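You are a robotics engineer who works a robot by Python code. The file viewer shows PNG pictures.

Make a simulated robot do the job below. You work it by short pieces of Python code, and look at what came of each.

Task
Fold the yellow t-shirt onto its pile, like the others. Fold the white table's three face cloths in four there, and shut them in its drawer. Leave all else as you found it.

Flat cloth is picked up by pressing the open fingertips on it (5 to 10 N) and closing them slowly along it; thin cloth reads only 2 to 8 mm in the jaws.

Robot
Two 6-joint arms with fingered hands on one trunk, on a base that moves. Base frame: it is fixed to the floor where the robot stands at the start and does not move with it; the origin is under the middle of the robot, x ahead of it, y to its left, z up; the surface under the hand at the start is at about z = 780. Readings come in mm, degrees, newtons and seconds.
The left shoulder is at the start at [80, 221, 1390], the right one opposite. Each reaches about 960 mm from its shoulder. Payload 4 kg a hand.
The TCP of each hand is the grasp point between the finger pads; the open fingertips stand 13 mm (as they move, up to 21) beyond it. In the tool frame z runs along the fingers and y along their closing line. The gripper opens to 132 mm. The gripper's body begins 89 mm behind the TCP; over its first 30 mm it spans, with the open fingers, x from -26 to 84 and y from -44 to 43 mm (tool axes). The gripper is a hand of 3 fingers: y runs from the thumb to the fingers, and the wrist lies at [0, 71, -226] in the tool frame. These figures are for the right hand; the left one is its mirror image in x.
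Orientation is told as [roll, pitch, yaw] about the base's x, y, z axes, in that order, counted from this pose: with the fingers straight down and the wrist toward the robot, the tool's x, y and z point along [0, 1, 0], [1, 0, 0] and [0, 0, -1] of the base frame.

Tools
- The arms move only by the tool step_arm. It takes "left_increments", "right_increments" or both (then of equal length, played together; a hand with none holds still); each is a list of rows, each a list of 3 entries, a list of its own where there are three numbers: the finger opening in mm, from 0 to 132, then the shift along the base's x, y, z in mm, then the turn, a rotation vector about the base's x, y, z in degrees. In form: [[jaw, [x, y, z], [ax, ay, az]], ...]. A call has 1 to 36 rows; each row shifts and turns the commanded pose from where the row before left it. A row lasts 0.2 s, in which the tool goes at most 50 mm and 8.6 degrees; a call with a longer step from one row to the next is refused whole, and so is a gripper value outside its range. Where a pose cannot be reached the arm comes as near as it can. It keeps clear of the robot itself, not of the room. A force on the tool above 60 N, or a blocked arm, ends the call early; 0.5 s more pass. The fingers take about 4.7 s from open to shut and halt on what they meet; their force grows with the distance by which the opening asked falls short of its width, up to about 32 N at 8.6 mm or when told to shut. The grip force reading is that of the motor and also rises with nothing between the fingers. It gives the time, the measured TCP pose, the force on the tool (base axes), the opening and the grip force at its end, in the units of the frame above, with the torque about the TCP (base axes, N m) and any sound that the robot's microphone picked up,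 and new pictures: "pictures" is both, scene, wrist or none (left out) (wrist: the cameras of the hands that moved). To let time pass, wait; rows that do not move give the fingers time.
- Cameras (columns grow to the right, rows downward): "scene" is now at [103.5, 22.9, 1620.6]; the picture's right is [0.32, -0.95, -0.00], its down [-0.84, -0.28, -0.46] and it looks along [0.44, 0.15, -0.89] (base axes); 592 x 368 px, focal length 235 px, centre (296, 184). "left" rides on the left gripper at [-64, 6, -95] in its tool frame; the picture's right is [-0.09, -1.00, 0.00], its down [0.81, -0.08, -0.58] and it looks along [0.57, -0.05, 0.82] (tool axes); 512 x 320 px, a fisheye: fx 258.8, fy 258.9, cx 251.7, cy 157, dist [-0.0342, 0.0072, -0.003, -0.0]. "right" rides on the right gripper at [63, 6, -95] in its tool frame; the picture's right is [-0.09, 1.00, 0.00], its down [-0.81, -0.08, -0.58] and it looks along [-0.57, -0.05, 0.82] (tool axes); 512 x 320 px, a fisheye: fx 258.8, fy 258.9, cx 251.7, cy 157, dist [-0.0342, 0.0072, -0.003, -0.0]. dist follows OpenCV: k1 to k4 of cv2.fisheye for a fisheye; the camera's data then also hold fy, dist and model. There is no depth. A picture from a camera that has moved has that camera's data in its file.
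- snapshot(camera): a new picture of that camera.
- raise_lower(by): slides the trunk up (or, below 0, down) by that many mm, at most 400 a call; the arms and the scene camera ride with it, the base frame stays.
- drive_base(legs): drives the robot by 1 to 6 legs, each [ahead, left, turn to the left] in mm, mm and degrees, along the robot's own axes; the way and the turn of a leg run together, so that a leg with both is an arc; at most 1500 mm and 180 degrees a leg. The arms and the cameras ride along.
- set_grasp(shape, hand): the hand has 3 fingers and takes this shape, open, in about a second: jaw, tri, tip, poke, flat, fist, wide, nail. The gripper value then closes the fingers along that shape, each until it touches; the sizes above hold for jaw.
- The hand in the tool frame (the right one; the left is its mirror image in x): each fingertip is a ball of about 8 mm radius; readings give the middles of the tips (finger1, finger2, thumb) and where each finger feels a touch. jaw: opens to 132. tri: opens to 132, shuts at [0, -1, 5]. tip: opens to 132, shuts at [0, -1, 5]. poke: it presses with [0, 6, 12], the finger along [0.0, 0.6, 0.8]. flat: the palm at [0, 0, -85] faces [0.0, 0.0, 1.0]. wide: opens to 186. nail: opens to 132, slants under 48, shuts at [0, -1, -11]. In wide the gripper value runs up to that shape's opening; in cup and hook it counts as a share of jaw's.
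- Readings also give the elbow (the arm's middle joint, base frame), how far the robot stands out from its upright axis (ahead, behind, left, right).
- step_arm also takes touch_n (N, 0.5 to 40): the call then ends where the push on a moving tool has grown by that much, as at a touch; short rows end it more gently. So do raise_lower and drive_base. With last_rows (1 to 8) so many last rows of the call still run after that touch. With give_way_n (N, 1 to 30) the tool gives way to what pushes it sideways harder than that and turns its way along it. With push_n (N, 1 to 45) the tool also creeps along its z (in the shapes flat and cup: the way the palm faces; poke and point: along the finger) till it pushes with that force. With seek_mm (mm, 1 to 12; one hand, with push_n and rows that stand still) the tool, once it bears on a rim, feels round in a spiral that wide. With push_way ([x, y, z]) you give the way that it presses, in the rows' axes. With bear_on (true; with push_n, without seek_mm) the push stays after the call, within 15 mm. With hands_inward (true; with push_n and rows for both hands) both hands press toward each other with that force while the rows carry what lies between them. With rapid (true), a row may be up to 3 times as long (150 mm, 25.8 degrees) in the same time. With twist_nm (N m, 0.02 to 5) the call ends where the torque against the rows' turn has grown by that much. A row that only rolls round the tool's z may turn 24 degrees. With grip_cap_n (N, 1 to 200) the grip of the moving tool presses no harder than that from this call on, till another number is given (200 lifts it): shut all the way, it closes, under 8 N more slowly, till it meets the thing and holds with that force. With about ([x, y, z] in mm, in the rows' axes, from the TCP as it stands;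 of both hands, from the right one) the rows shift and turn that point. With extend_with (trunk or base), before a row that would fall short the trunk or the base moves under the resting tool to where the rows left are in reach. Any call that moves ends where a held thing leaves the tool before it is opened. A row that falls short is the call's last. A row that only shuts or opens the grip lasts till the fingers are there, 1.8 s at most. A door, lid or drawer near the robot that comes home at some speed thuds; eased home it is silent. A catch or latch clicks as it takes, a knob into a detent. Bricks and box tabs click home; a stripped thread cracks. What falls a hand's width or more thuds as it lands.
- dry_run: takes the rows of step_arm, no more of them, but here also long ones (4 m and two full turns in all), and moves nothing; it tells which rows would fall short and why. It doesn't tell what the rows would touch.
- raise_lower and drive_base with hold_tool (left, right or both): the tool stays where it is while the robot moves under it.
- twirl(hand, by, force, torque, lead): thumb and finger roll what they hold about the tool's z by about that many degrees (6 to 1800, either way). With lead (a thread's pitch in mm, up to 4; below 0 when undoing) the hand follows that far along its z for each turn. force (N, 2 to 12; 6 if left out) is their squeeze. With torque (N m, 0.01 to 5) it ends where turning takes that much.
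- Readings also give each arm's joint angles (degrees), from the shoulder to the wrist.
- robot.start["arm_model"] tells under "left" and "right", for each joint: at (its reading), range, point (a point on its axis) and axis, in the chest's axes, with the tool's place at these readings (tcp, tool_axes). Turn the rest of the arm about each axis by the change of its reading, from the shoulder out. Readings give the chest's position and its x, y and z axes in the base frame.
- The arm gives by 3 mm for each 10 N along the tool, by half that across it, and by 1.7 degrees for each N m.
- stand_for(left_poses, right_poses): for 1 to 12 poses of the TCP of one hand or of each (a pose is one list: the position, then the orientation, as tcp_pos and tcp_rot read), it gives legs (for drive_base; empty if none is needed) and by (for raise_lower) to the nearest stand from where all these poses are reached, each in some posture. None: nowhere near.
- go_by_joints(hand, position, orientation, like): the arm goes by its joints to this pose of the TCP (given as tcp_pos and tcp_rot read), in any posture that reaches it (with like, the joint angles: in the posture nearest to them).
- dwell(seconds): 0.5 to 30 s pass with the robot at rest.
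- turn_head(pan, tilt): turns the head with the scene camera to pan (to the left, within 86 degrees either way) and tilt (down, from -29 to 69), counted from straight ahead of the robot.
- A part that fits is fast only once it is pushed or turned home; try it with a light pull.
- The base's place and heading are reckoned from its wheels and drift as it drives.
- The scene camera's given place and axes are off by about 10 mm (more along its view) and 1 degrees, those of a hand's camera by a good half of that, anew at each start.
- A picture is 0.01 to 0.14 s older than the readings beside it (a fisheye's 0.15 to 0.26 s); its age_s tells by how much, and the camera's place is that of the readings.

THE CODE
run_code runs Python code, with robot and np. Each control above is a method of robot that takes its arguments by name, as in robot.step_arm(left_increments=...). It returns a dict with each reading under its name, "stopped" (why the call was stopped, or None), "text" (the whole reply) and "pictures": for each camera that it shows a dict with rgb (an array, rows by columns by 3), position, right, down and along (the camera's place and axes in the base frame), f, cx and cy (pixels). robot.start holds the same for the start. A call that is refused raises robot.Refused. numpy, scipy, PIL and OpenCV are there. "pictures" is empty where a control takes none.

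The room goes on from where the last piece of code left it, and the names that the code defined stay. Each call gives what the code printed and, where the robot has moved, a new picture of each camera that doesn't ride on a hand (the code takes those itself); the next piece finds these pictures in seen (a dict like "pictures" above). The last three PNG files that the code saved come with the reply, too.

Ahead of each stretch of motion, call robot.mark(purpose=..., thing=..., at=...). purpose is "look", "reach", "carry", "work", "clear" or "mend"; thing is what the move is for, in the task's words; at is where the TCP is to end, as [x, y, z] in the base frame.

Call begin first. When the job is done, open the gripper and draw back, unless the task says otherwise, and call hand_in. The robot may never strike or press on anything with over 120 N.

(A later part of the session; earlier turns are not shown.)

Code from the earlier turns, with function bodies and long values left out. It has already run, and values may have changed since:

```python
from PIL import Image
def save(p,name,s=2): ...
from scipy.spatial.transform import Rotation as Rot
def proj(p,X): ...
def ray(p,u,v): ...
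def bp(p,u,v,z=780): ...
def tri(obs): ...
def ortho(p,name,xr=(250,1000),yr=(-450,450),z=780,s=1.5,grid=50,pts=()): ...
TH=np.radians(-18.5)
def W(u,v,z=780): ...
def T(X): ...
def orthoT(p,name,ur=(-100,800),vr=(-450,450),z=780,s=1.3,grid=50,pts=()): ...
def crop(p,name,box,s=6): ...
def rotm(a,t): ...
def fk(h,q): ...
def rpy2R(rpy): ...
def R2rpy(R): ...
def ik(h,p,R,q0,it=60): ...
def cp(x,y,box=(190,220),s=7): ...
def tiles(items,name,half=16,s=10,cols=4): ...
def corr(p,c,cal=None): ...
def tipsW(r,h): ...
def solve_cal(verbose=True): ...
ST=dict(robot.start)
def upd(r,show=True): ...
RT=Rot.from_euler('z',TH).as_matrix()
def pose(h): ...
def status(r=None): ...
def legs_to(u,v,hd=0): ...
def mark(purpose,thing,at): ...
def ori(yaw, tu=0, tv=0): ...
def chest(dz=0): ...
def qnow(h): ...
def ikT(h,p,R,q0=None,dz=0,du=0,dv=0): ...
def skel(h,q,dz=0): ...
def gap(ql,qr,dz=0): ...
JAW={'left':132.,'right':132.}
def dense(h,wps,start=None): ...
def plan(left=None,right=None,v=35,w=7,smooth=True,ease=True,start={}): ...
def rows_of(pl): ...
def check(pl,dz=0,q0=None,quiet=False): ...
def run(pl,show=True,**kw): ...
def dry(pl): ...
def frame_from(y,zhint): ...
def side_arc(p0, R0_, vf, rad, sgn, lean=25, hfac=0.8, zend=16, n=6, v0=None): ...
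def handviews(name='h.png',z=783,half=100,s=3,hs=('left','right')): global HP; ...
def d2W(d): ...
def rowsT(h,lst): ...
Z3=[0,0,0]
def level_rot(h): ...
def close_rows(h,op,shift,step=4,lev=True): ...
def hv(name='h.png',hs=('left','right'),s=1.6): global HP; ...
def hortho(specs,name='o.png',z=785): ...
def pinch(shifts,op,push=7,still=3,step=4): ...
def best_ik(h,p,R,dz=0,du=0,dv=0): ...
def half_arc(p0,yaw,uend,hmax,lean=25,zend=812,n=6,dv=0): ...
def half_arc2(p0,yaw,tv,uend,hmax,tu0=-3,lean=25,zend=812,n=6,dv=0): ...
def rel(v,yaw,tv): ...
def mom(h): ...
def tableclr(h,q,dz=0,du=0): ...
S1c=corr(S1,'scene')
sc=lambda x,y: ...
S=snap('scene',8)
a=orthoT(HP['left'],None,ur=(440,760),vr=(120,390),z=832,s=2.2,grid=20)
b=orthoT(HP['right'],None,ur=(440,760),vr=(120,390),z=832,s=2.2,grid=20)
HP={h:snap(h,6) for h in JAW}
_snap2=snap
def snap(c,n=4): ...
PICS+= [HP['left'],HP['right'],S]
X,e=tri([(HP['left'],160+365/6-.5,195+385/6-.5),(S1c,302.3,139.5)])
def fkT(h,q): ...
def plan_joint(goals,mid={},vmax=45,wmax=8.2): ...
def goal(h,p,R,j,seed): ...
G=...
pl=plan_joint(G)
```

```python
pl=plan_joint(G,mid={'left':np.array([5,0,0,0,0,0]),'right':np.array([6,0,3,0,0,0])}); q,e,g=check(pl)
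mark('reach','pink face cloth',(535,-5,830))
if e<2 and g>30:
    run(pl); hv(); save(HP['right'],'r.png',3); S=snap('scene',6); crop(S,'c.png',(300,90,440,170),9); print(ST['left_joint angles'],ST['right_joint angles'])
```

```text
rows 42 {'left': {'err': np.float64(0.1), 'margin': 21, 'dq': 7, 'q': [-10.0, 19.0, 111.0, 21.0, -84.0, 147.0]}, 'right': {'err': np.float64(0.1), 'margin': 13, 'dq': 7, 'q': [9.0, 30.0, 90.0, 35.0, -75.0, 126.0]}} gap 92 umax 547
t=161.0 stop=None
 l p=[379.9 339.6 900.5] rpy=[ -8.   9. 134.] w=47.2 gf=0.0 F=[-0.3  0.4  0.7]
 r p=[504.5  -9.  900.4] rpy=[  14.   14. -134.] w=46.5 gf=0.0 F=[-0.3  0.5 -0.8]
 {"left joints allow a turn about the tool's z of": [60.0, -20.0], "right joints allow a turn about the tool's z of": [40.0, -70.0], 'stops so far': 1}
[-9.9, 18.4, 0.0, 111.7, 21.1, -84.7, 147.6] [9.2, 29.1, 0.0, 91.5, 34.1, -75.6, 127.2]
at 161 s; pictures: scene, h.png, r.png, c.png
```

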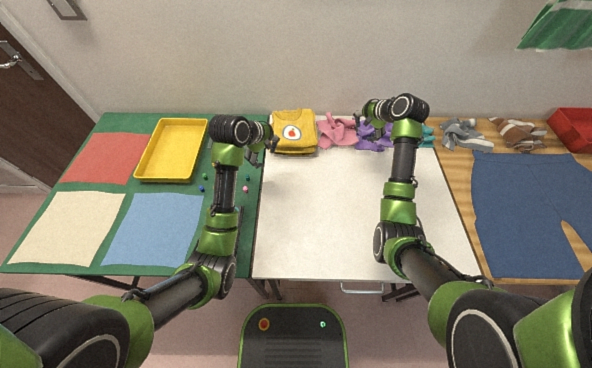

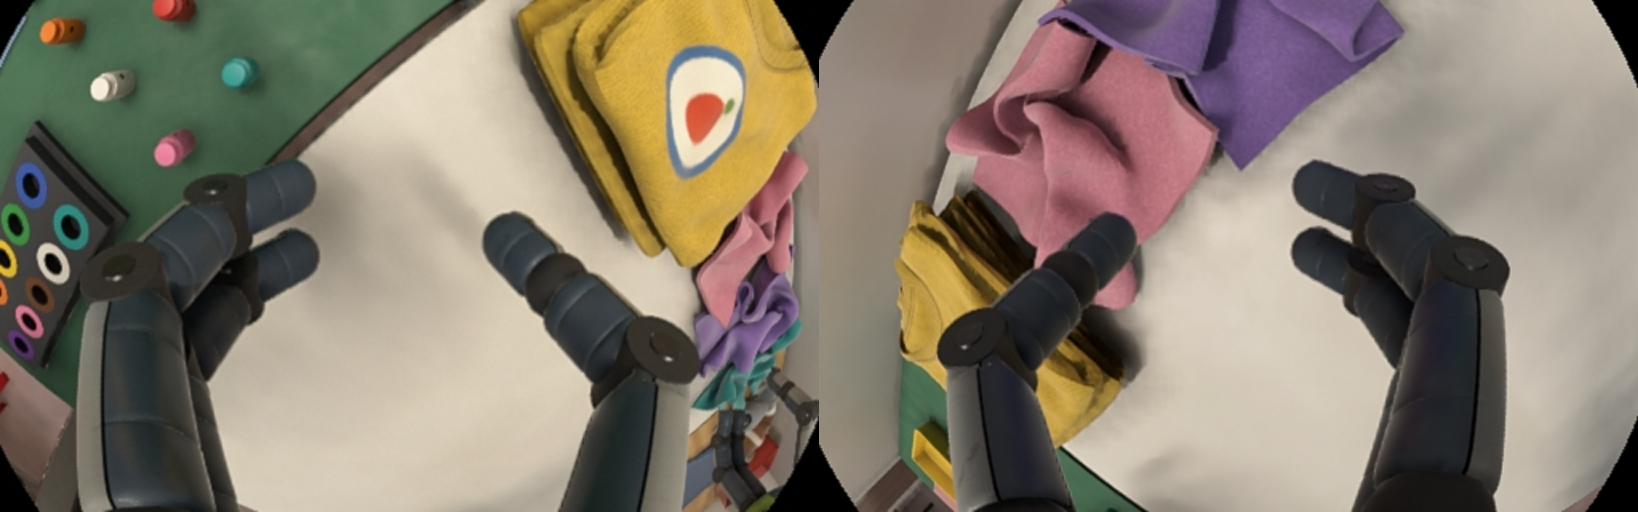

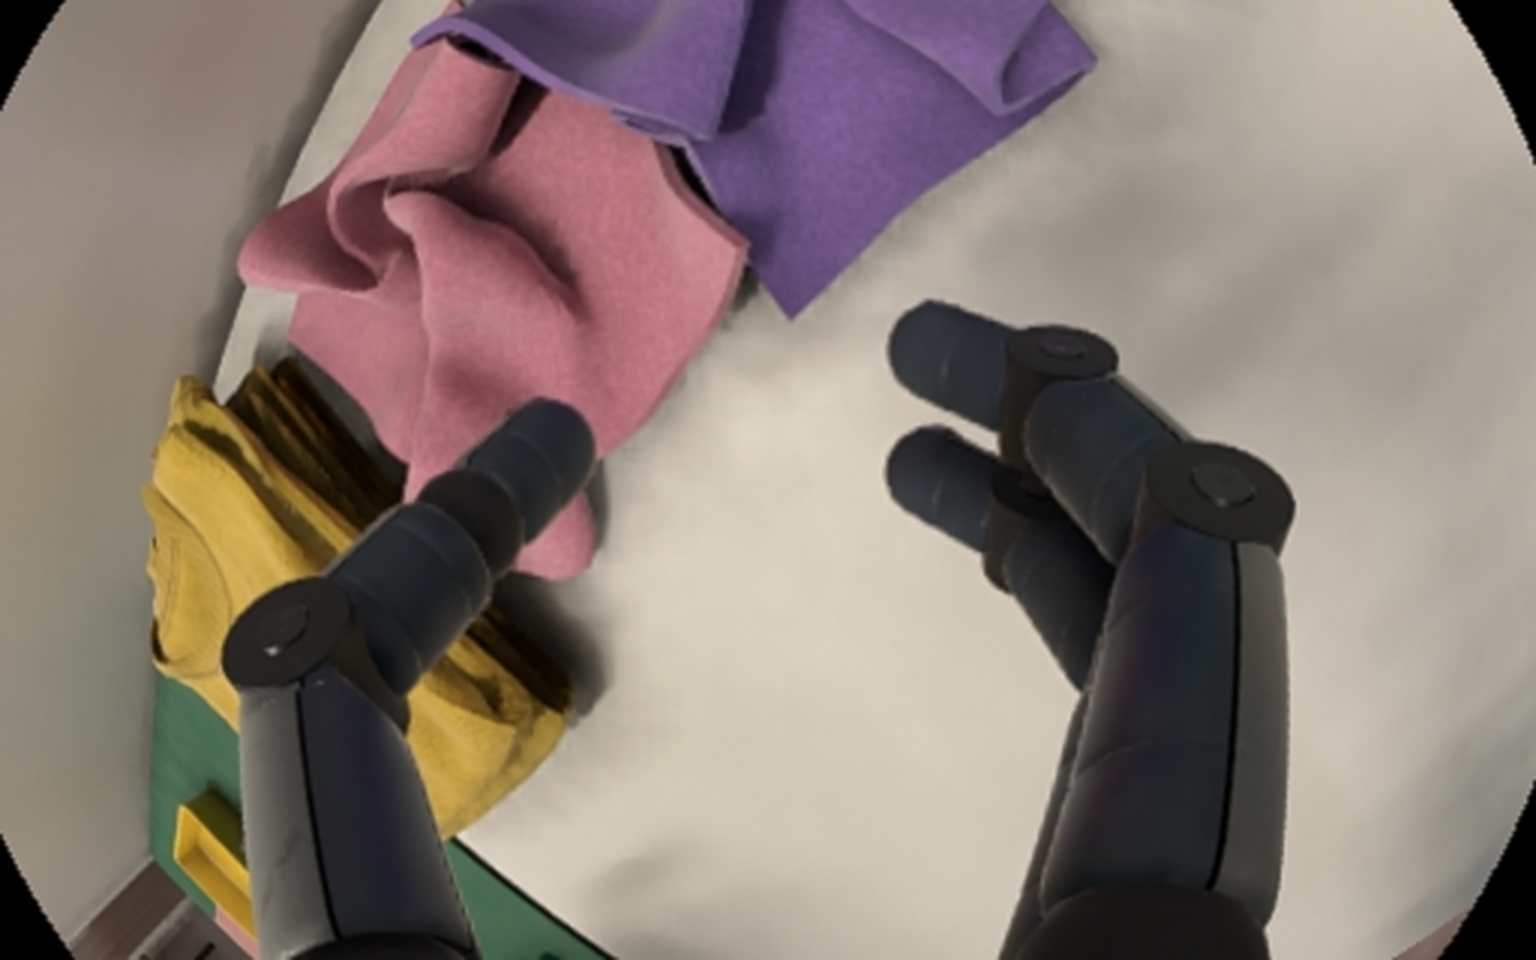

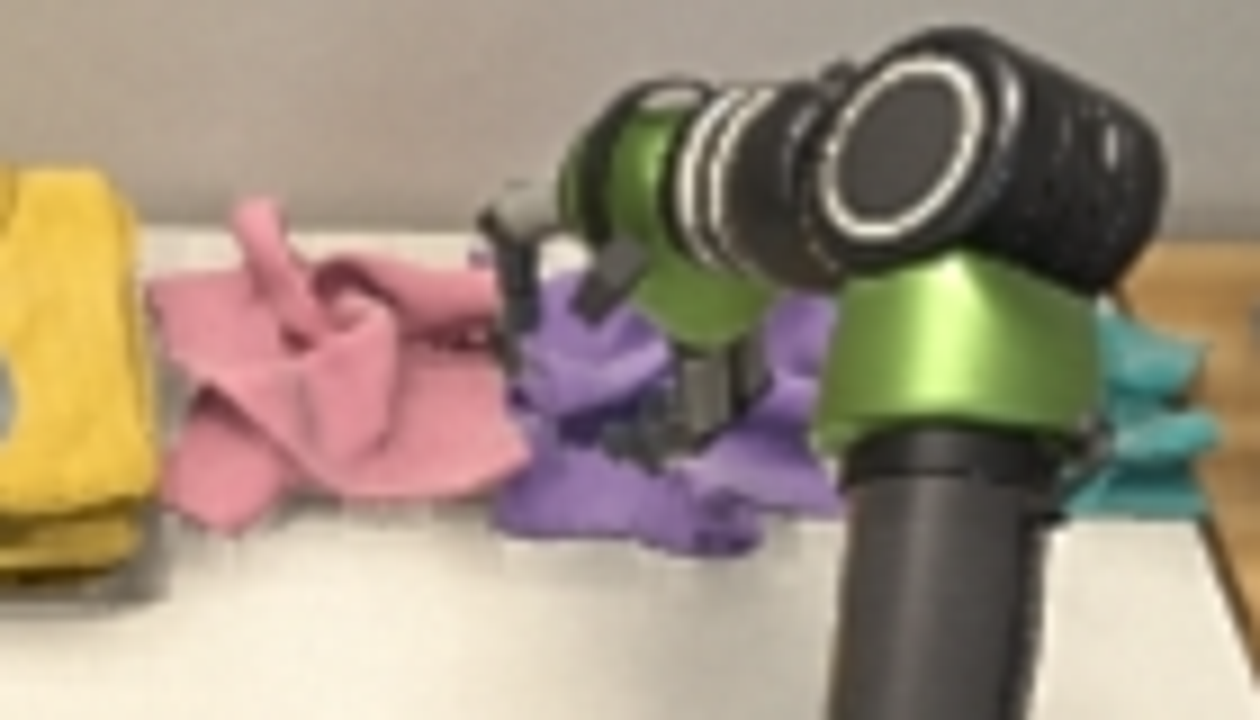

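```python
sc=lambda x,y:(300+x/9-.5,90+y/9-.5)
rc=lambda x,y:(x/3-.5,y/3-.5)
for n,obs in dict(pinkNR=[(HP['right'],*rc(748,247)),(S,*sc(530,452)),(HP['left'],727/1.6,325/1.6)],purpNL=[(HP['right'],*rc(792,320)),(S,*sc(492,530))],
   pinkFL=[(HP['right'],*rc(288,335)),(S,*sc(148,288))],purpFL=[(HP['right'],*rc(412,40)),(S,*sc(473,255))],pinkNL=[(HP['right'],*rc(580,577)),(S,*sc(230,533))]).items():
    X,e=tri(obs); print(n,T(X).round(),np.round(e,1).tolist())
orthoT(HP['right'],'o.png',ur=(480,720),vr=(-100,170),z=787,s=3.5,grid=20)
```

```text
pinkNR [538. -10. 817.] [[-2.2, -1.1], [-0.2, 1.1], [1.4, 0.7]]
purpNL [516.   3. 795.] [[-0.9, 0.2], [0.2, 0.1]]
pinkFL [675. 153. 788.] [[0.4, 0.0], [-0.0, -0.1]]
purpFL [656.   3. 828.] [[-1.4, -0.1], [0.1, 0.3]]
pinkNL [510. 122. 798.] [[0.9, -0.1], [-0.1, -0.2]]
at 161 s; pictures: o.png
```

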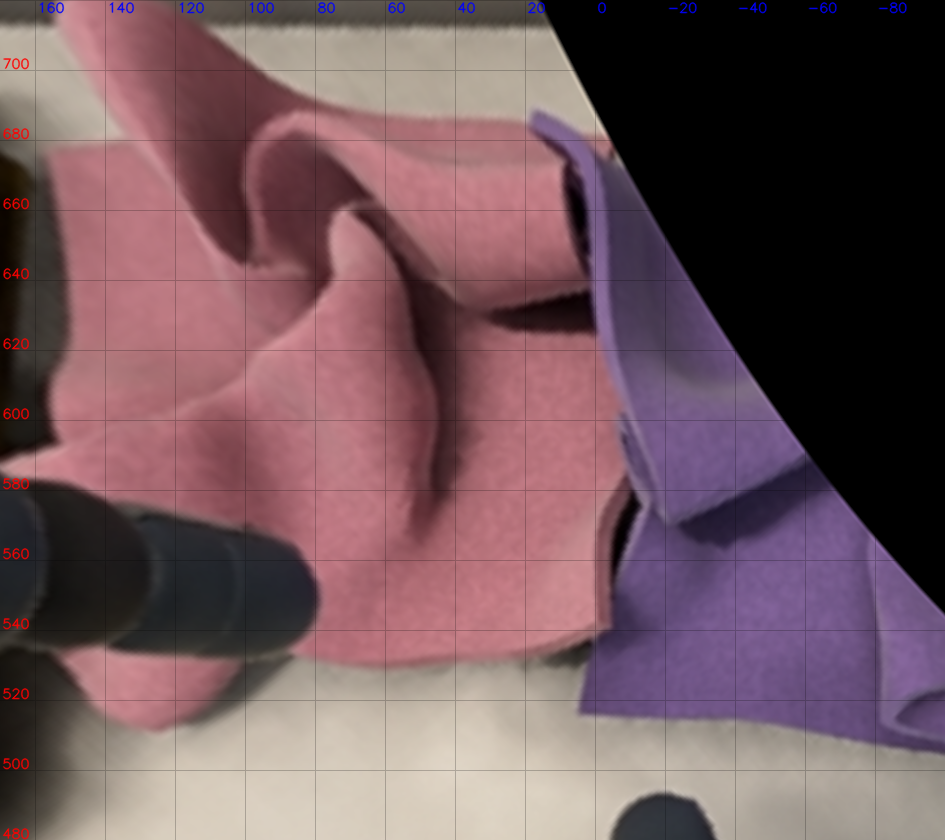

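```python
Rg=ori(-100,8,15); pg=np.array([549,-3,806])-3*Rg[:,2]
pl=plan(right=[((530,-12,865),ori(-112,14,10),36),(pg-22*Rg[:,2],Rg,32),(pg,Rg,32)],v=18); q,e,g=check(pl); print(pg)
if e<2:
    run(pl); hv(); save(HP['right'],'r.png',2); print([T(x).round() for x in tipsW(ST,'right')])
```

```text
rows 9 {'right': {'err': np.float64(0.2), 'margin': 17, 'dq': 17, 'q': [14.0, 60.0, 19.0, 57.0, -82.0, 75.0]}} gap 287 umax 620
[548.58723995  -3.7739251  808.86891427]
t=164.1 stop=None
 l p=[379.8 339.  900.8] rpy=[ -9.   9. 134.] w=47.2 gf=0.1 F=[-0.3  0.3  0.5]
 r p=[548.9  -3.8 809. ] rpy=[  5.  16. -99.] w=32.5 gf=0.1 F=[-0.   0.6 -0.3]
 {"right joints allow a turn about the tool's z of": [80.0, 0.0], 'stops so far': 1}
[array([558., -27., 799.]), array([534., -23., 796.]), array([553.,  21., 812.])]
at 164 s; pictures: scene, h.png, r.png
```

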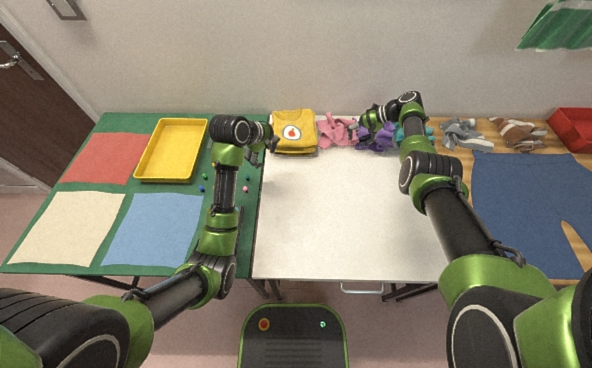

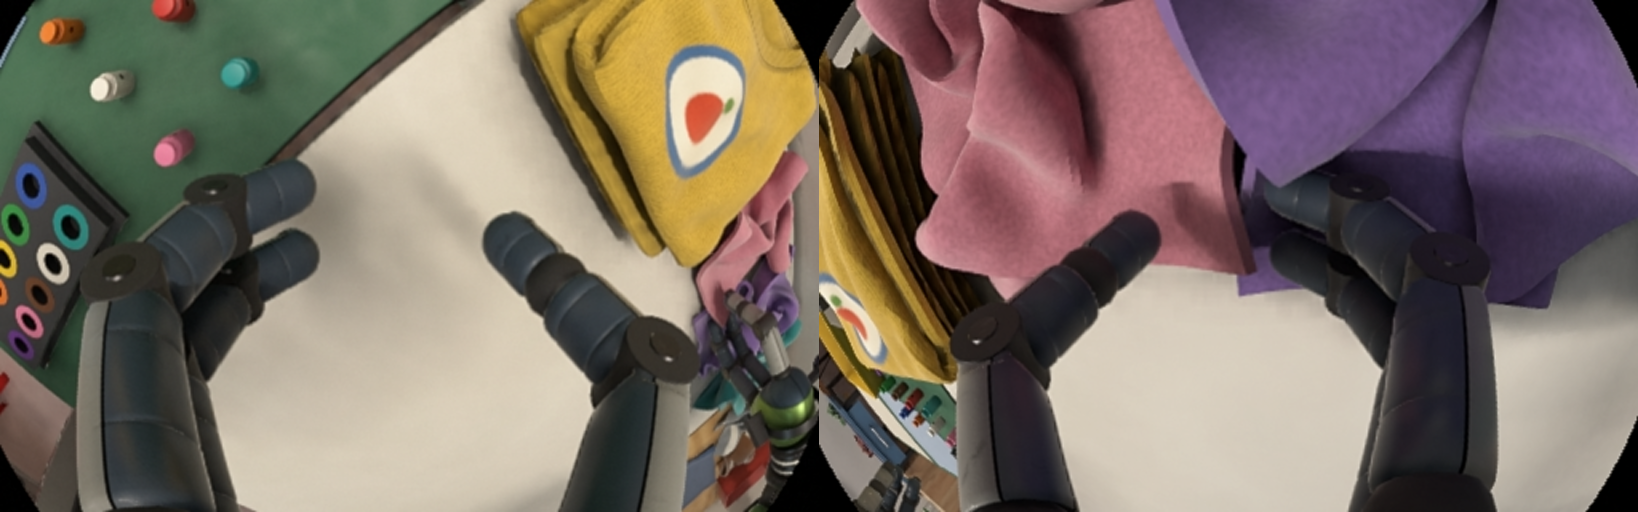

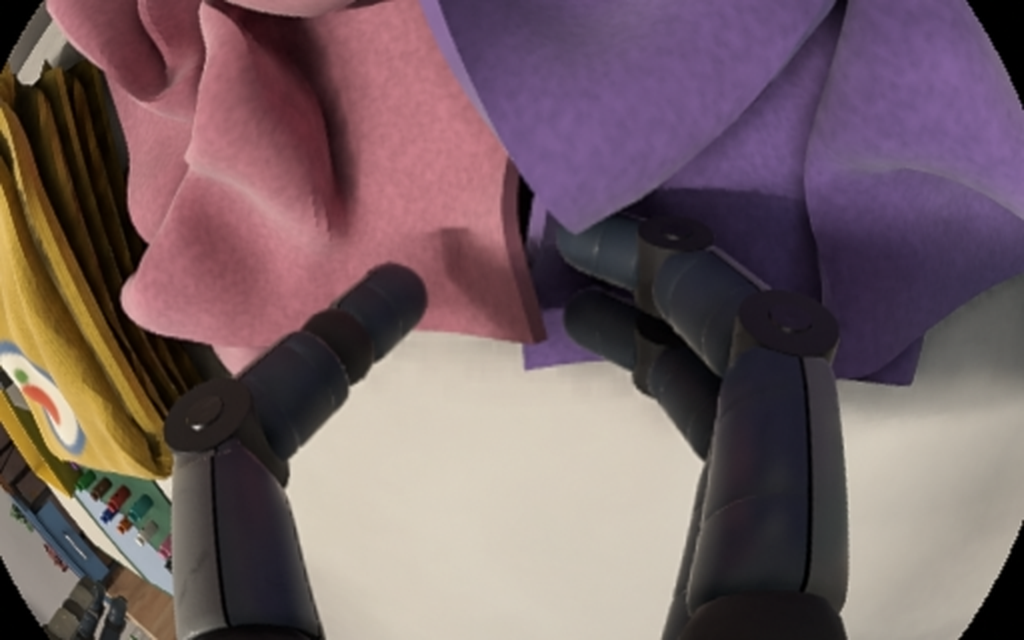

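```python
rp=[p for p in PICS if p['cam']=='right']; prev=rp[-2]; cur=rp[-1]
r2=lambda x,y:(x/2-.5,y/2-.5)
for n,obs in dict(pinkNR=[(prev,*rc(748,247)),(cur,*r2(543,340))],purpNL=[(prev,*rc(792,320)),(cur,*r2(524,369))],purpRidge=[(prev,*rc(715,140)),(cur,*r2(575,232))]).items():
    X,e=tri(obs); print(n,T(X).round(),np.round(e,1).tolist())
crop(cur,'r.png',(200,60,340,200),7)
```

```text
pinkNR [537. -11. 811.] [[1.9, -1.5], [-4.1, 0.4]]
purpNL [516.   2. 792.] [[0.6, -0.5], [-1.2, 0.1]]
purpRidge [563. -26. 811.] [[0.3, -0.2], [-0.7, 0.1]]
at 164 s; pictures: r.png
```

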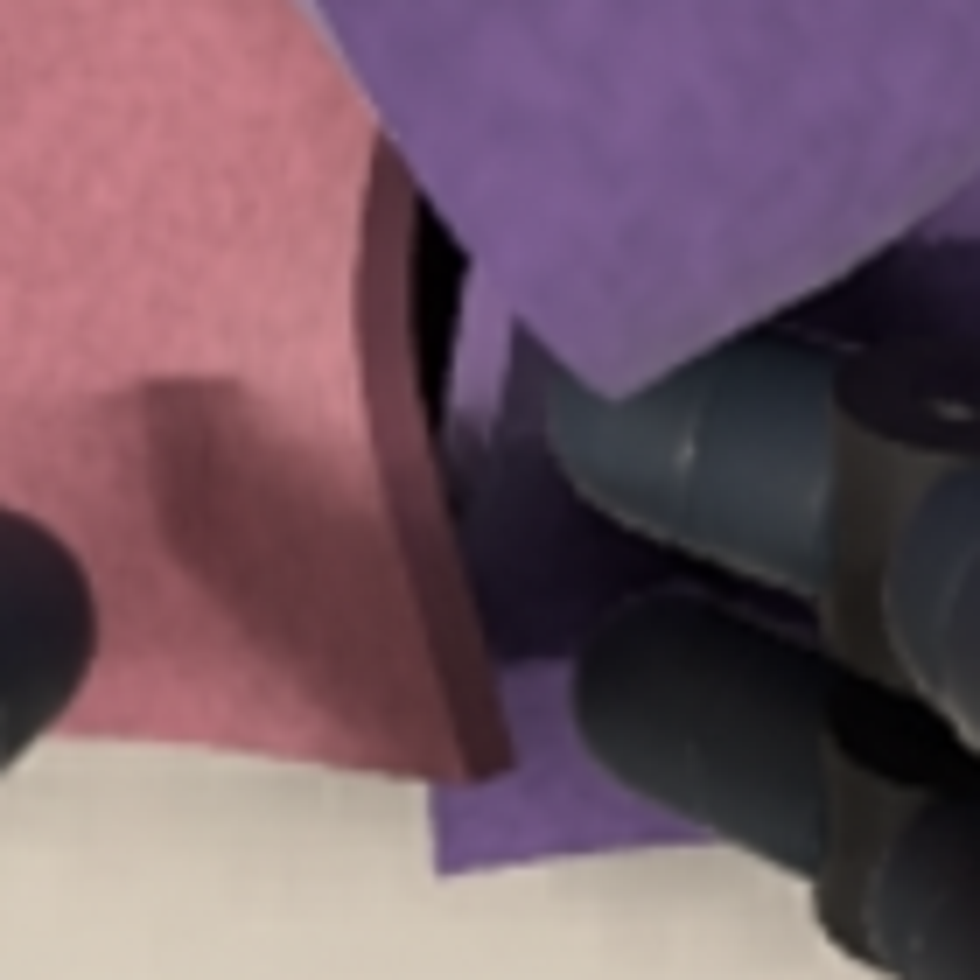

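```python
mark('work','pink face cloth',(546,10,806))
pl=plan(right=[((546,0,811),None,26),((546,9,808),None,10),((546,11,806),None,0)],v=4,ease=False); check(pl); run(pl,show=False)
upd(robot.step_arm(right_increments=rowsT('right',[(0,Z3,Z3)]*2))); print(ST['right_fingertips'])
hv('h1.png')
mark('carry','pink face cloth',(330,-130,840))
pl=plan(right=[((530,12,830),ori(-103,10,12),0),((495,5,850),ori(-108,10,8),0)],v=14); check(pl); run(pl); hv()
```

```text
rows 6 {'right': {'err': np.float64(0.2), 'margin': 24, 'dq': 2, 'q': [12.0, 56.0, 26.0, 57.0, -84.0, 79.0]}} gap 312 umax 617
t=166.7 stop=None
 l p=[379.8 339.  900.8] rpy=[ -9.   9. 134.] w=47.2 gf=0.1 F=[-0.2  0.5  0.5]
 r p=[545.1  10.8 806. ] rpy=[  5.  16. -99.] w=0.0 gf=31.9 F=[0.3 0.9 0.2]
 {'left_mean force': [-0.19, 0.63, 0.5], 'right_mean force': [0.35, 0.66, -0.03], "right joints allow a turn about the tool's z of": [70.0, 0.0], 'stops so far': 1}
[[12.9, 7.9, 8.5], [-11.9, 5.2, 5.5], [-0.3, -9.7, 6.7]]
rows 7 {'right': {'err': np.float64(0.1), 'margin': 24, 'dq': 9, 'q': [12.0, 37.0, 71.0, 49.0, -91.0, 103.0]}} gap 289 umax 614
t=169.2 stop=None
 l p=[379.8 339.1 900.8] rpy=[ -9.   9. 134.] w=47.2 gf=0.1 F=[-0.3  0.6  0.3]
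 r p=[495.4   5.3 850. ] rpy=[   7.   11. -107.] w=0.0 gf=32.2 F=[ 0.7  0.7 -0.5]
 {"right joints allow a turn about the tool's z of": [60.0, -40.0], 'stops so far': 1}
at 169 s; pictures: scene, h1.png, h.png
```

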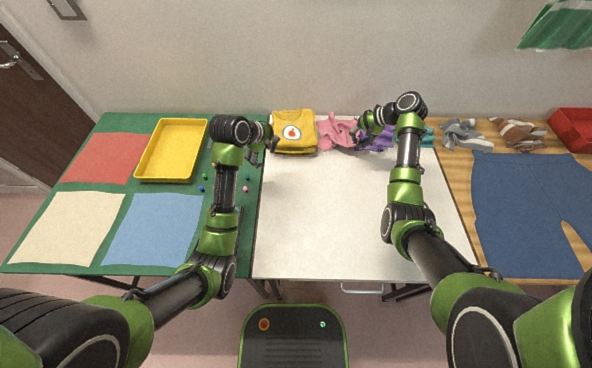

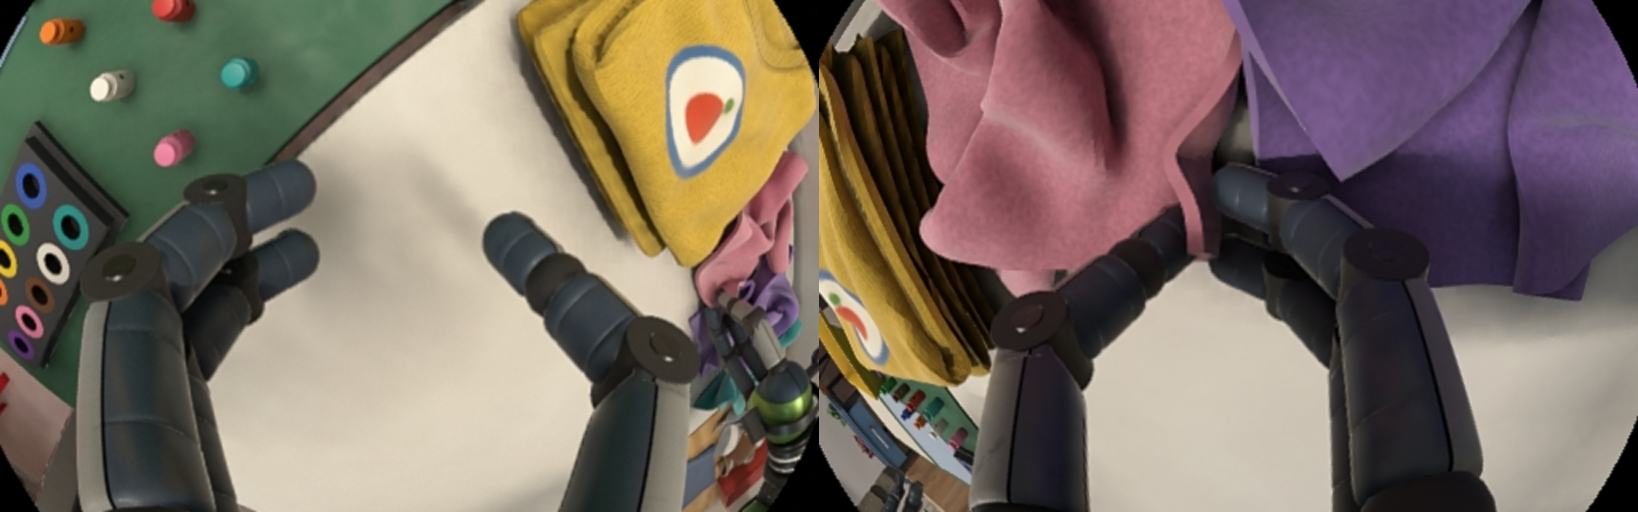

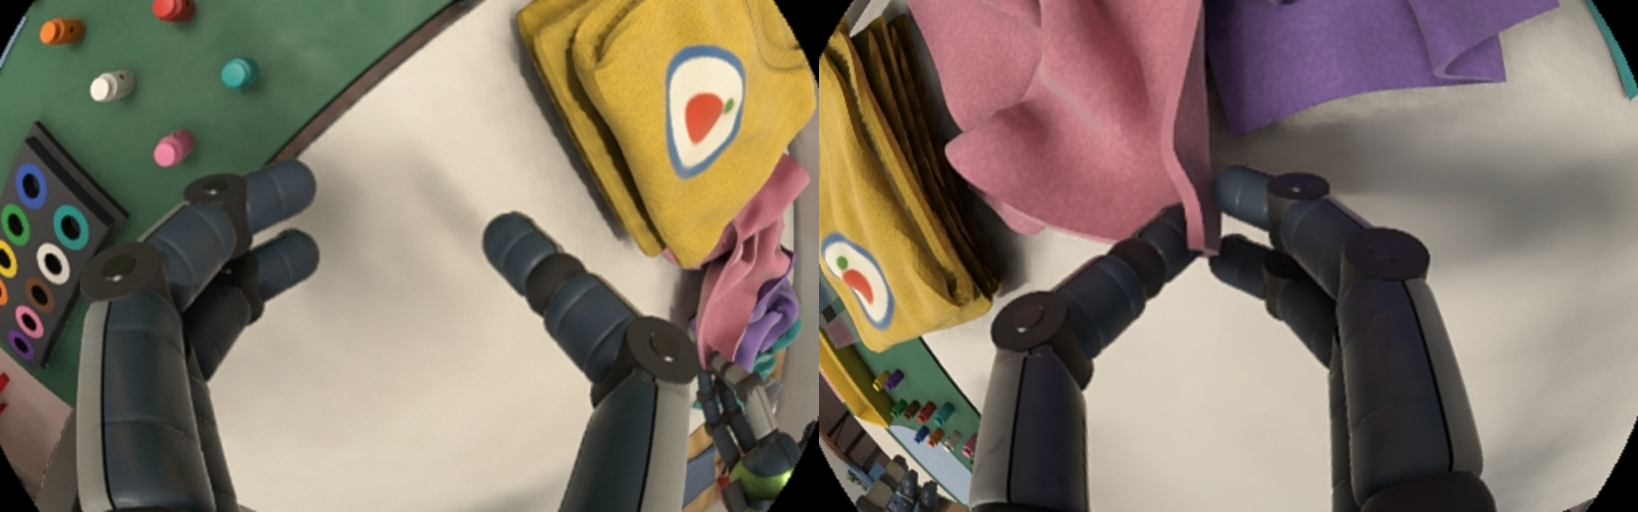

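```python
def check2(pl,dz=0,q0=None):
    q,e,g=check(pl,dz,q0); qq=dict(q0) if q0 else {h:qnow(h) for h in JAW}; c=1e9
    for h,(pp,rr,jj) in pl.items():
        for i in range(1,len(pp)):
            qq[h]=ikT(h,pp[i],rr[i].as_matrix(),qq[h],dz)[0]; c=min(c,tableclr(h,qq[h],dz))
    print('  table clearance %.0f'%c); return q,e,min(g,c)
pl=plan(right=[((400,-10,885),ori(-118,16,5),0),((300,-45,885),ori(-130,22,0),0),((235,-100,850),ori(-138,18,0),0)],v=22); q,e,g=check2(pl)
if e<2 and g>15:
    run(pl); hv(); S=snap('scene',6); orthoT(S,'o.png',ur=(150,730),vr=(-330,370),z=787,s=1.8)
```

```text
rows 16 {'right': {'err': np.float64(0.1), 'margin': 17, 'dq': 8, 'q': [33.0, -5.0, 129.0, 47.0, -92.0, 117.0]}} gap 274 umax 552
  table clearance 73
t=172.8 stop=None
 l p=[379.8 339.1 900.8] rpy=[ -9.   9. 134.] w=47.2 gf=0.1 F=[-0.3  0.5  0.7]
 r p=[ 235.1 -100.5  850.4] rpy=[  12.   13. -137.] w=0.0 gf=32.2 F=[ 0.1  0.9 -1.3]
 {"right joints allow a turn about the tool's z of": [50.0, -30.0], 'stops so far': 1}
at 173 s; pictures: scene, h.png, o.png
```

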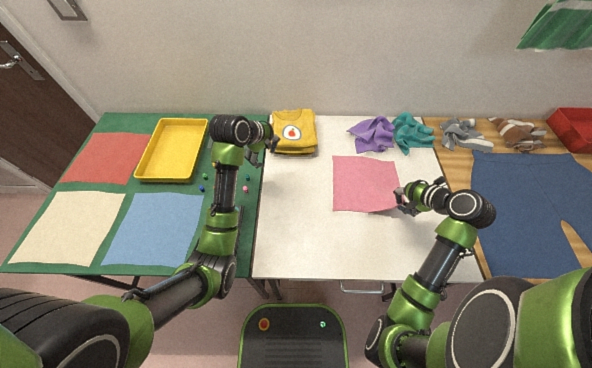

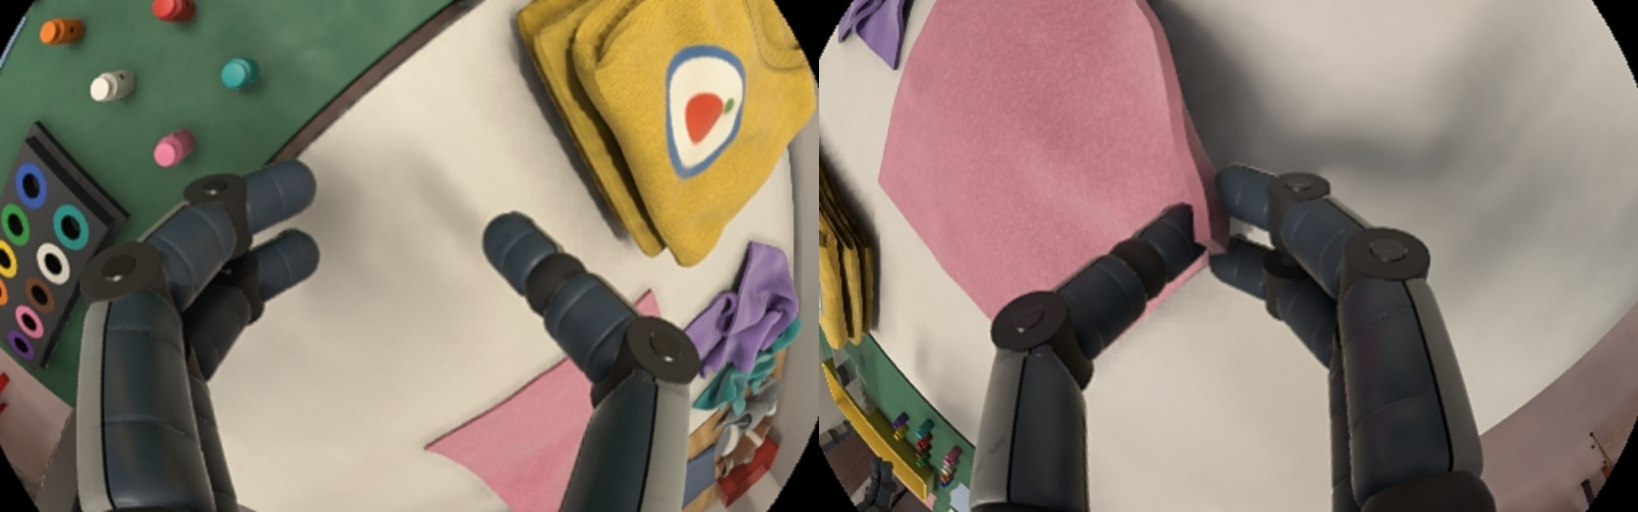

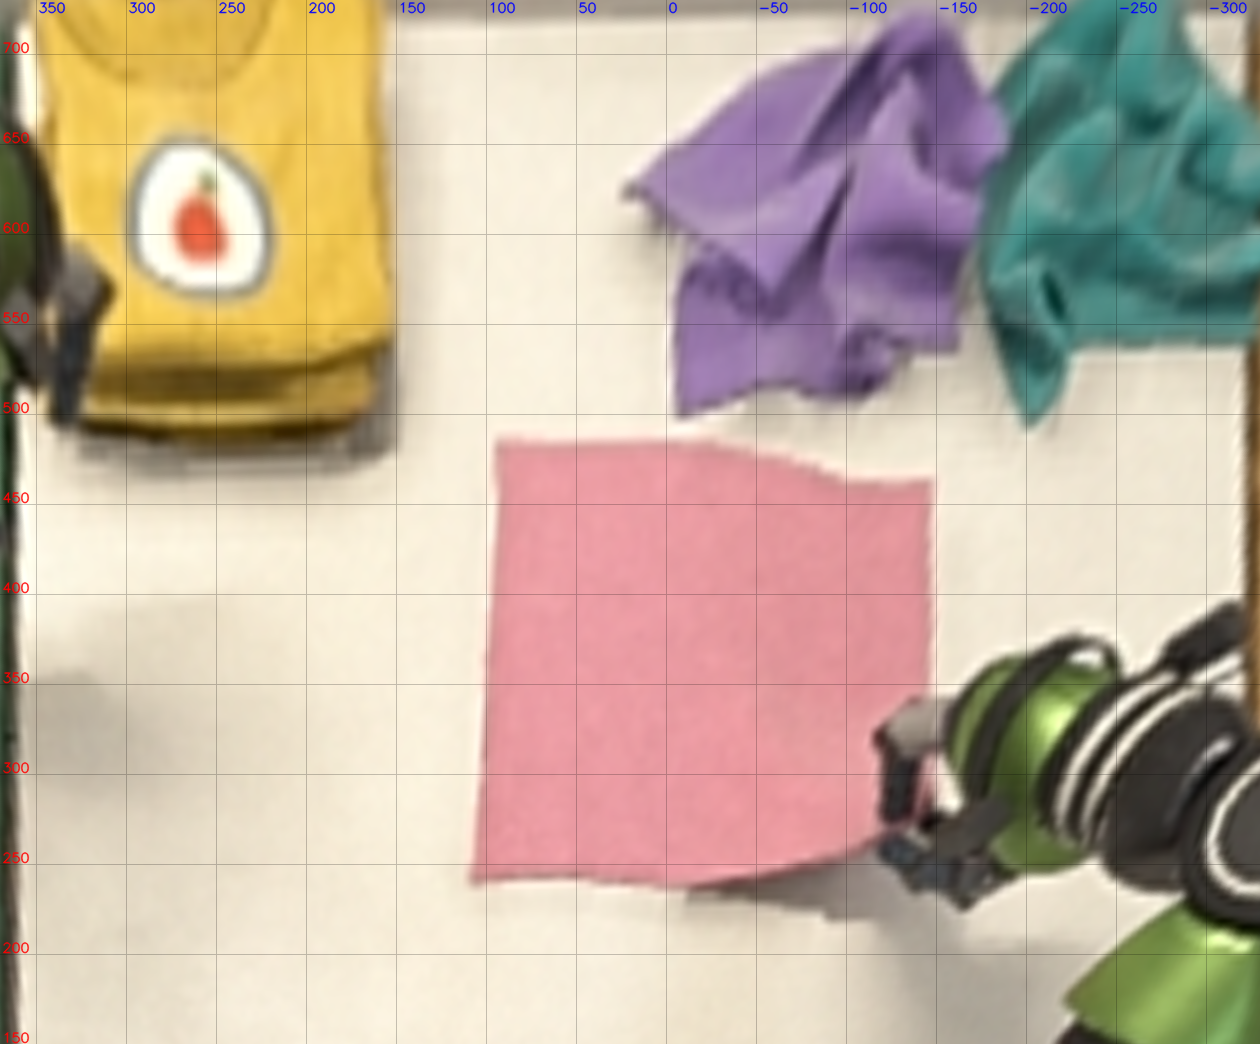

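```python
mark('carry','pink face cloth',(135,-110,812))
upd(robot.raise_lower(by=85,hold_tool='both'),show=False)
pl=plan(right=[((180,-106,838),ori(-125,14,5),0),((135,-112,815),ori(-112,8,10),0)],v=18); q,e,g=check2(pl)
if e<2 and g>15:
    run(pl,show=False)
    mark('reach','pink face cloth',(350,-150,800))
    hd=ST['robot x, y, heading'][2]-np.degrees(TH)
    r=upd(robot.drive_base(legs=legs_to(-256,-50,hd),hold_tool='right')); print(T(np.r_[ST['robot x, y, heading'][:2],0]),ST['robot x, y, heading'])
    hv(); S=snap('scene',6); orthoT(S,'o.png',ur=(0,730),vr=(-330,370),z=787,s=1.5)
```

```text
rows 8 {'right': {'err': np.float64(0.2), 'margin': 0, 'dq': 6, 'q': [47.0, -8.0, 112.0, 55.0, -115.0, 85.0]}} gap 296 umax 260
  table clearance 103
t=183.2 stop=None
 l p=[359.7  49.6 900.2] rpy=[ -8.   9. 134.] w=47.2 gf=0.1 F=[-0.3  0.1  0.2]
 r p=[ 137.  -114.1  815.7] rpy=[   4.   12. -112.] w=0.0 gf=31.8 F=[-0.1  0.8 -0.3]
 {'stops so far': 1}
[-249.28709019  -51.67007512    0.        ] [103.2, 158.1, -17.6]
at 183 s; pictures: scene, h.png, o.png
```

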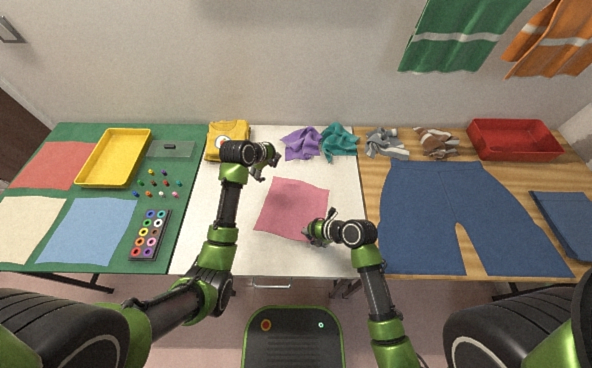

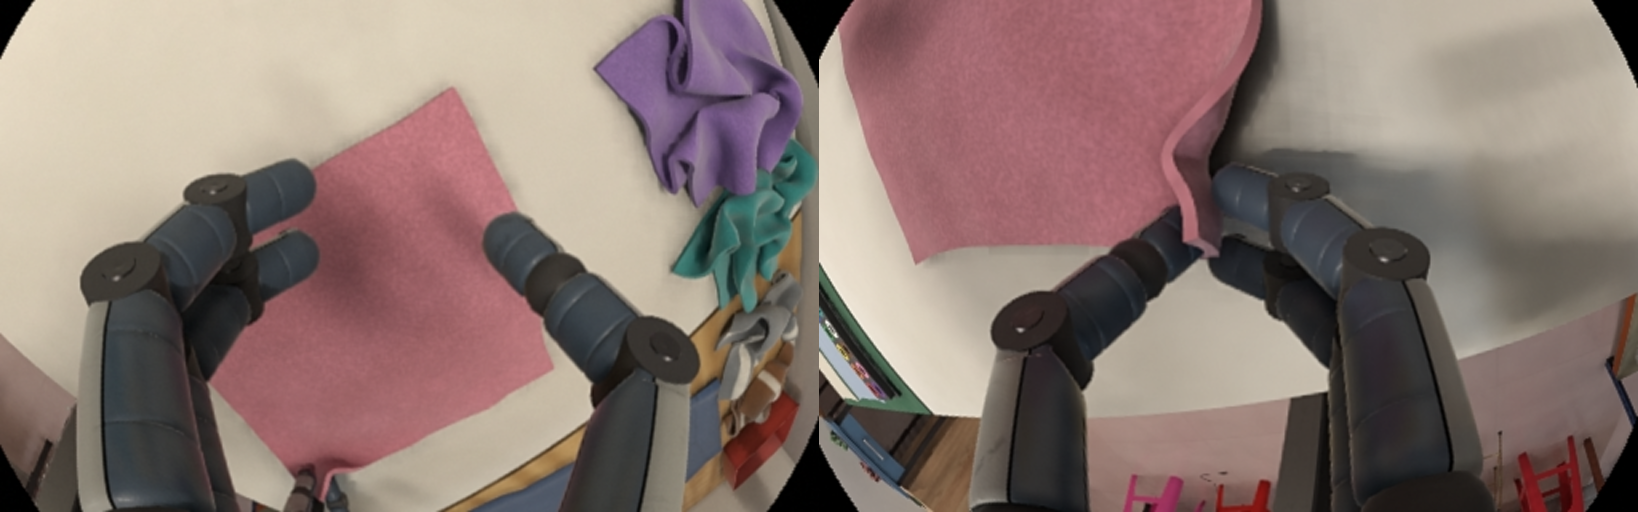

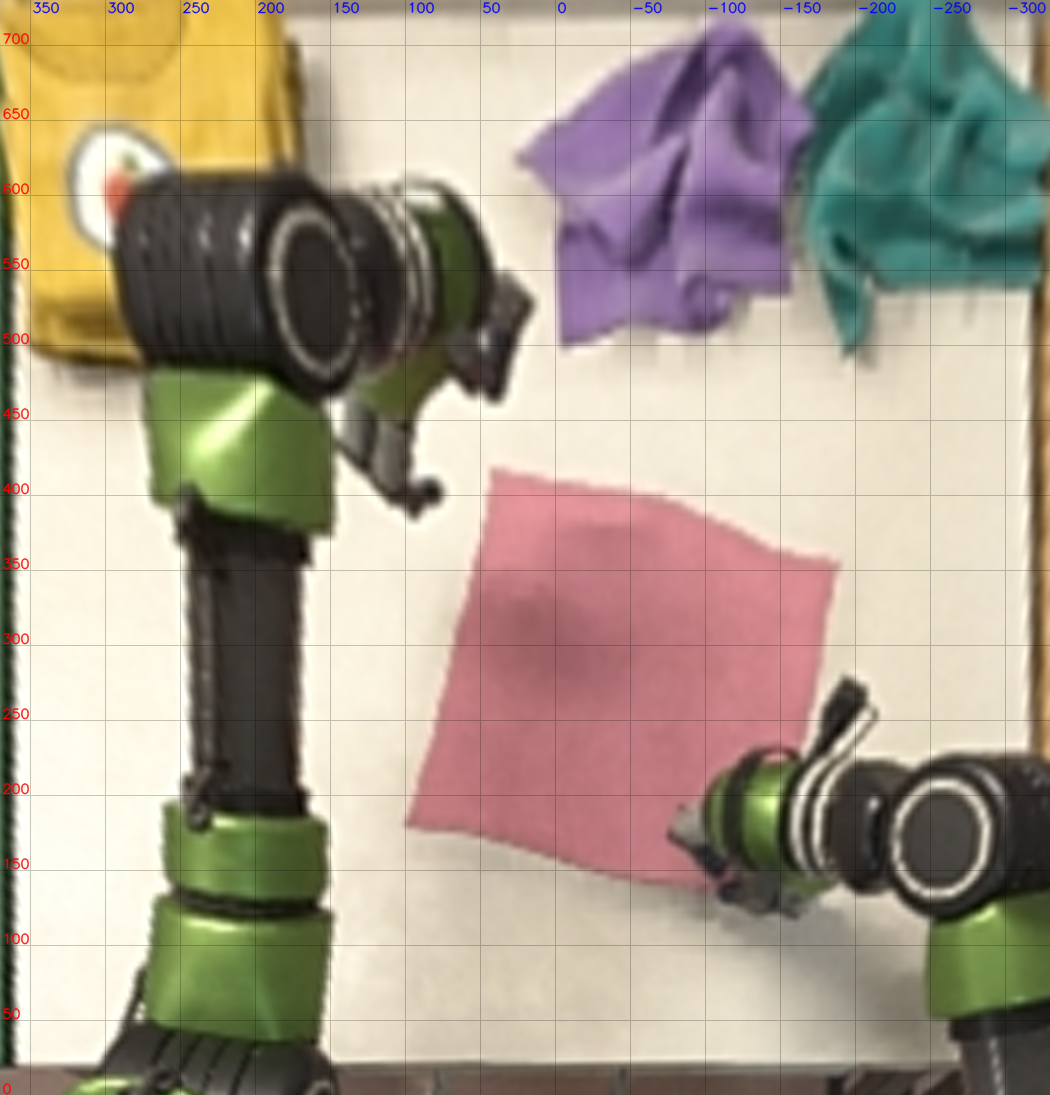

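```python
def ab(th): t=np.radians(th); return np.array([np.cos(t),np.sin(t)]),np.array([-np.sin(t),np.cos(t)])
th=-13.5; A_,B_=ab(th); OP=36
FR=np.array([355.,-189]); pF=FR-24*A_+31*B_
pl=plan(left=[((350,-70,872),ori(100,10),40),((*pF,822),ori(90+th),OP)],v=30); q,e,g=check2(pl)
if e<2 and g>15:
    run(pl); handviews(s=3.5,z=786)
```

```text
rows 11 {'left': {'err': np.float64(0.2), 'margin': 30, 'dq': 8, 'q': [-26.0, 35.0, 58.0, 39.0, -85.0, 101.0]}} gap 85 umax 425
  table clearance 113
t=186.3 stop=None
 l p=[ 338.4 -153.9  822.5] rpy=[ 0.  0. 76.] w=37.1 gf=0.0 F=[ 0.8  1.1 -0.2]
 r p=[ 136.6 -114.6  815.8] rpy=[   4.   12. -112.] w=0.0 gf=31.6 F=[-0.   0.4  0.1]
 {"left joints allow a turn about the tool's z of": [60.0, -60.0], 'stops so far': 1}
at 186 s; pictures: scene, h.png
```

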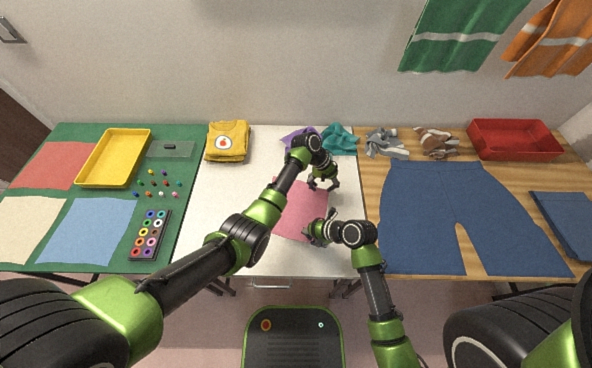

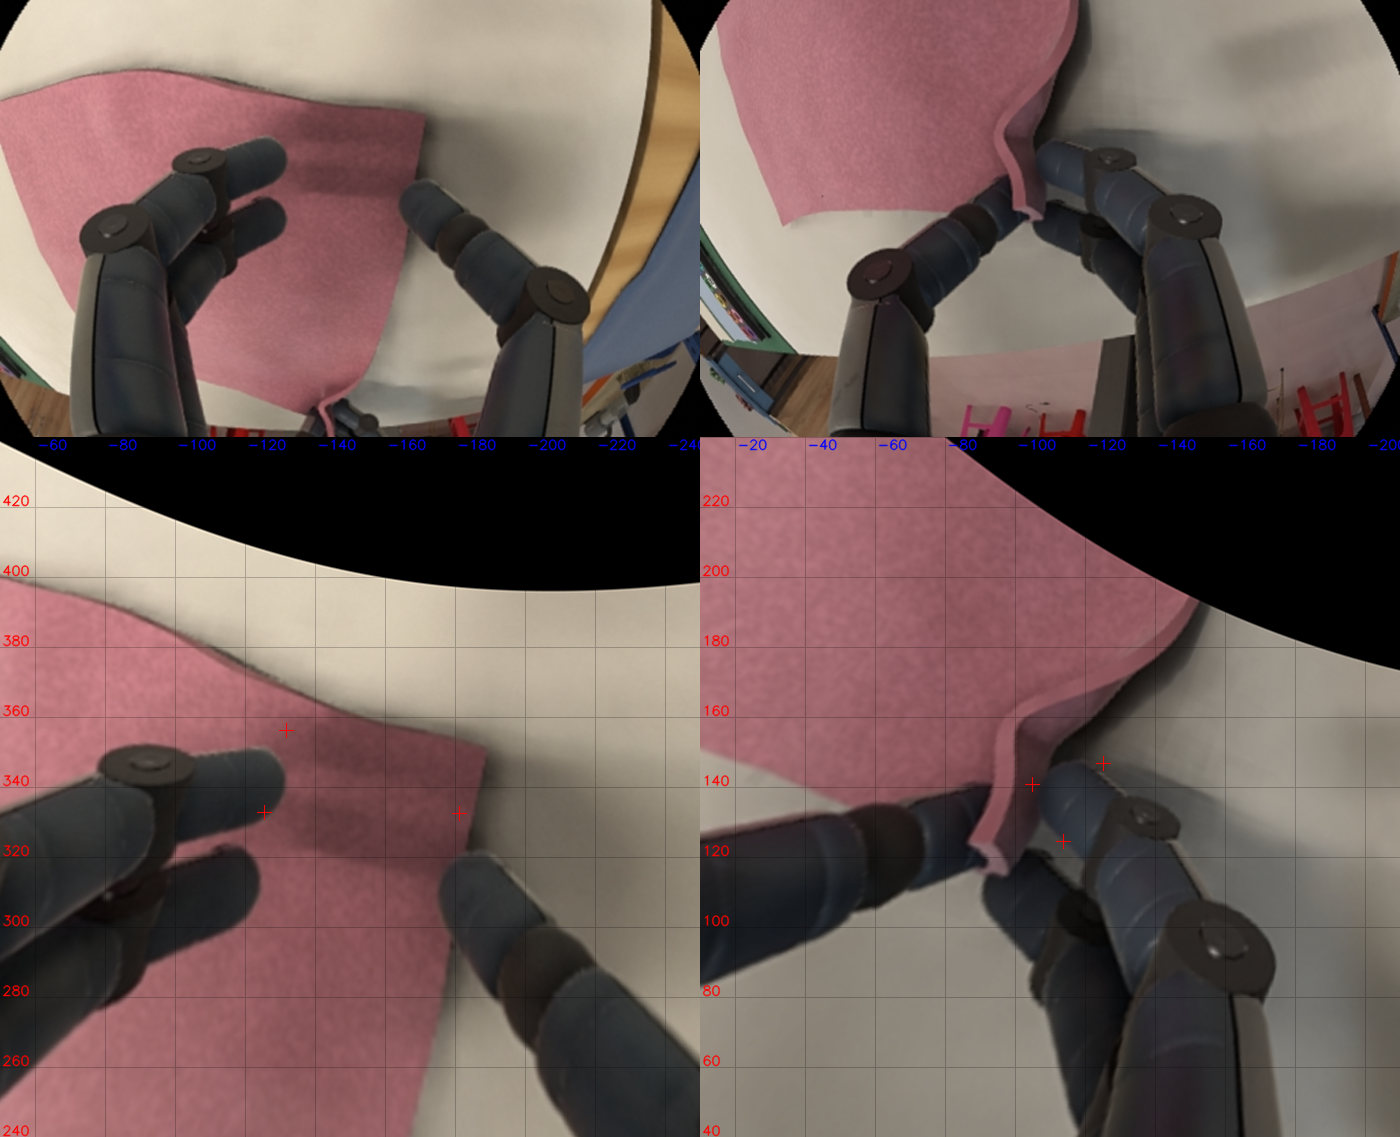

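```python
pl=plan(left=[((332,-152.5,800),ori(90+th,0,1.2),OP)],v=9,ease=False); run(pl,show=False)
mark('work','pink face cloth',(335,-140,797))
pinch({'left':B_*14},OP,push=7,still=4)
hv(); S=snap('scene',6); orthoT(S,'o.png',ur=(50,500),vr=(-280,200),z=787,s=2)
```

```text
t=190.9 stop=None
 l p=[ 335.7 -138.9  794.4] rpy=[ 0. -1. 76.] w=13.3 gf=32.2 F=[ 0.4 -0.8  7.2]
 r p=[ 136.4 -114.5  816. ] rpy=[   4.   13. -112.] w=0.0 gf=31.7 F=[0.2 0.7 0.2]
 {'left_mean force': [0.04, -0.97, 6.79], 'right_mean force': [0.28, 0.58, -0.16], "left joints allow a turn about the tool's z of": [50.0, -60.0], 'stops so far': 1}
left [[-12.2, 8.9, 2.7], [11.7, 9.1, 2.6], [-0.1, -7.3, 0.6]]
at 191 s; pictures: scene, h.png, o.png
```

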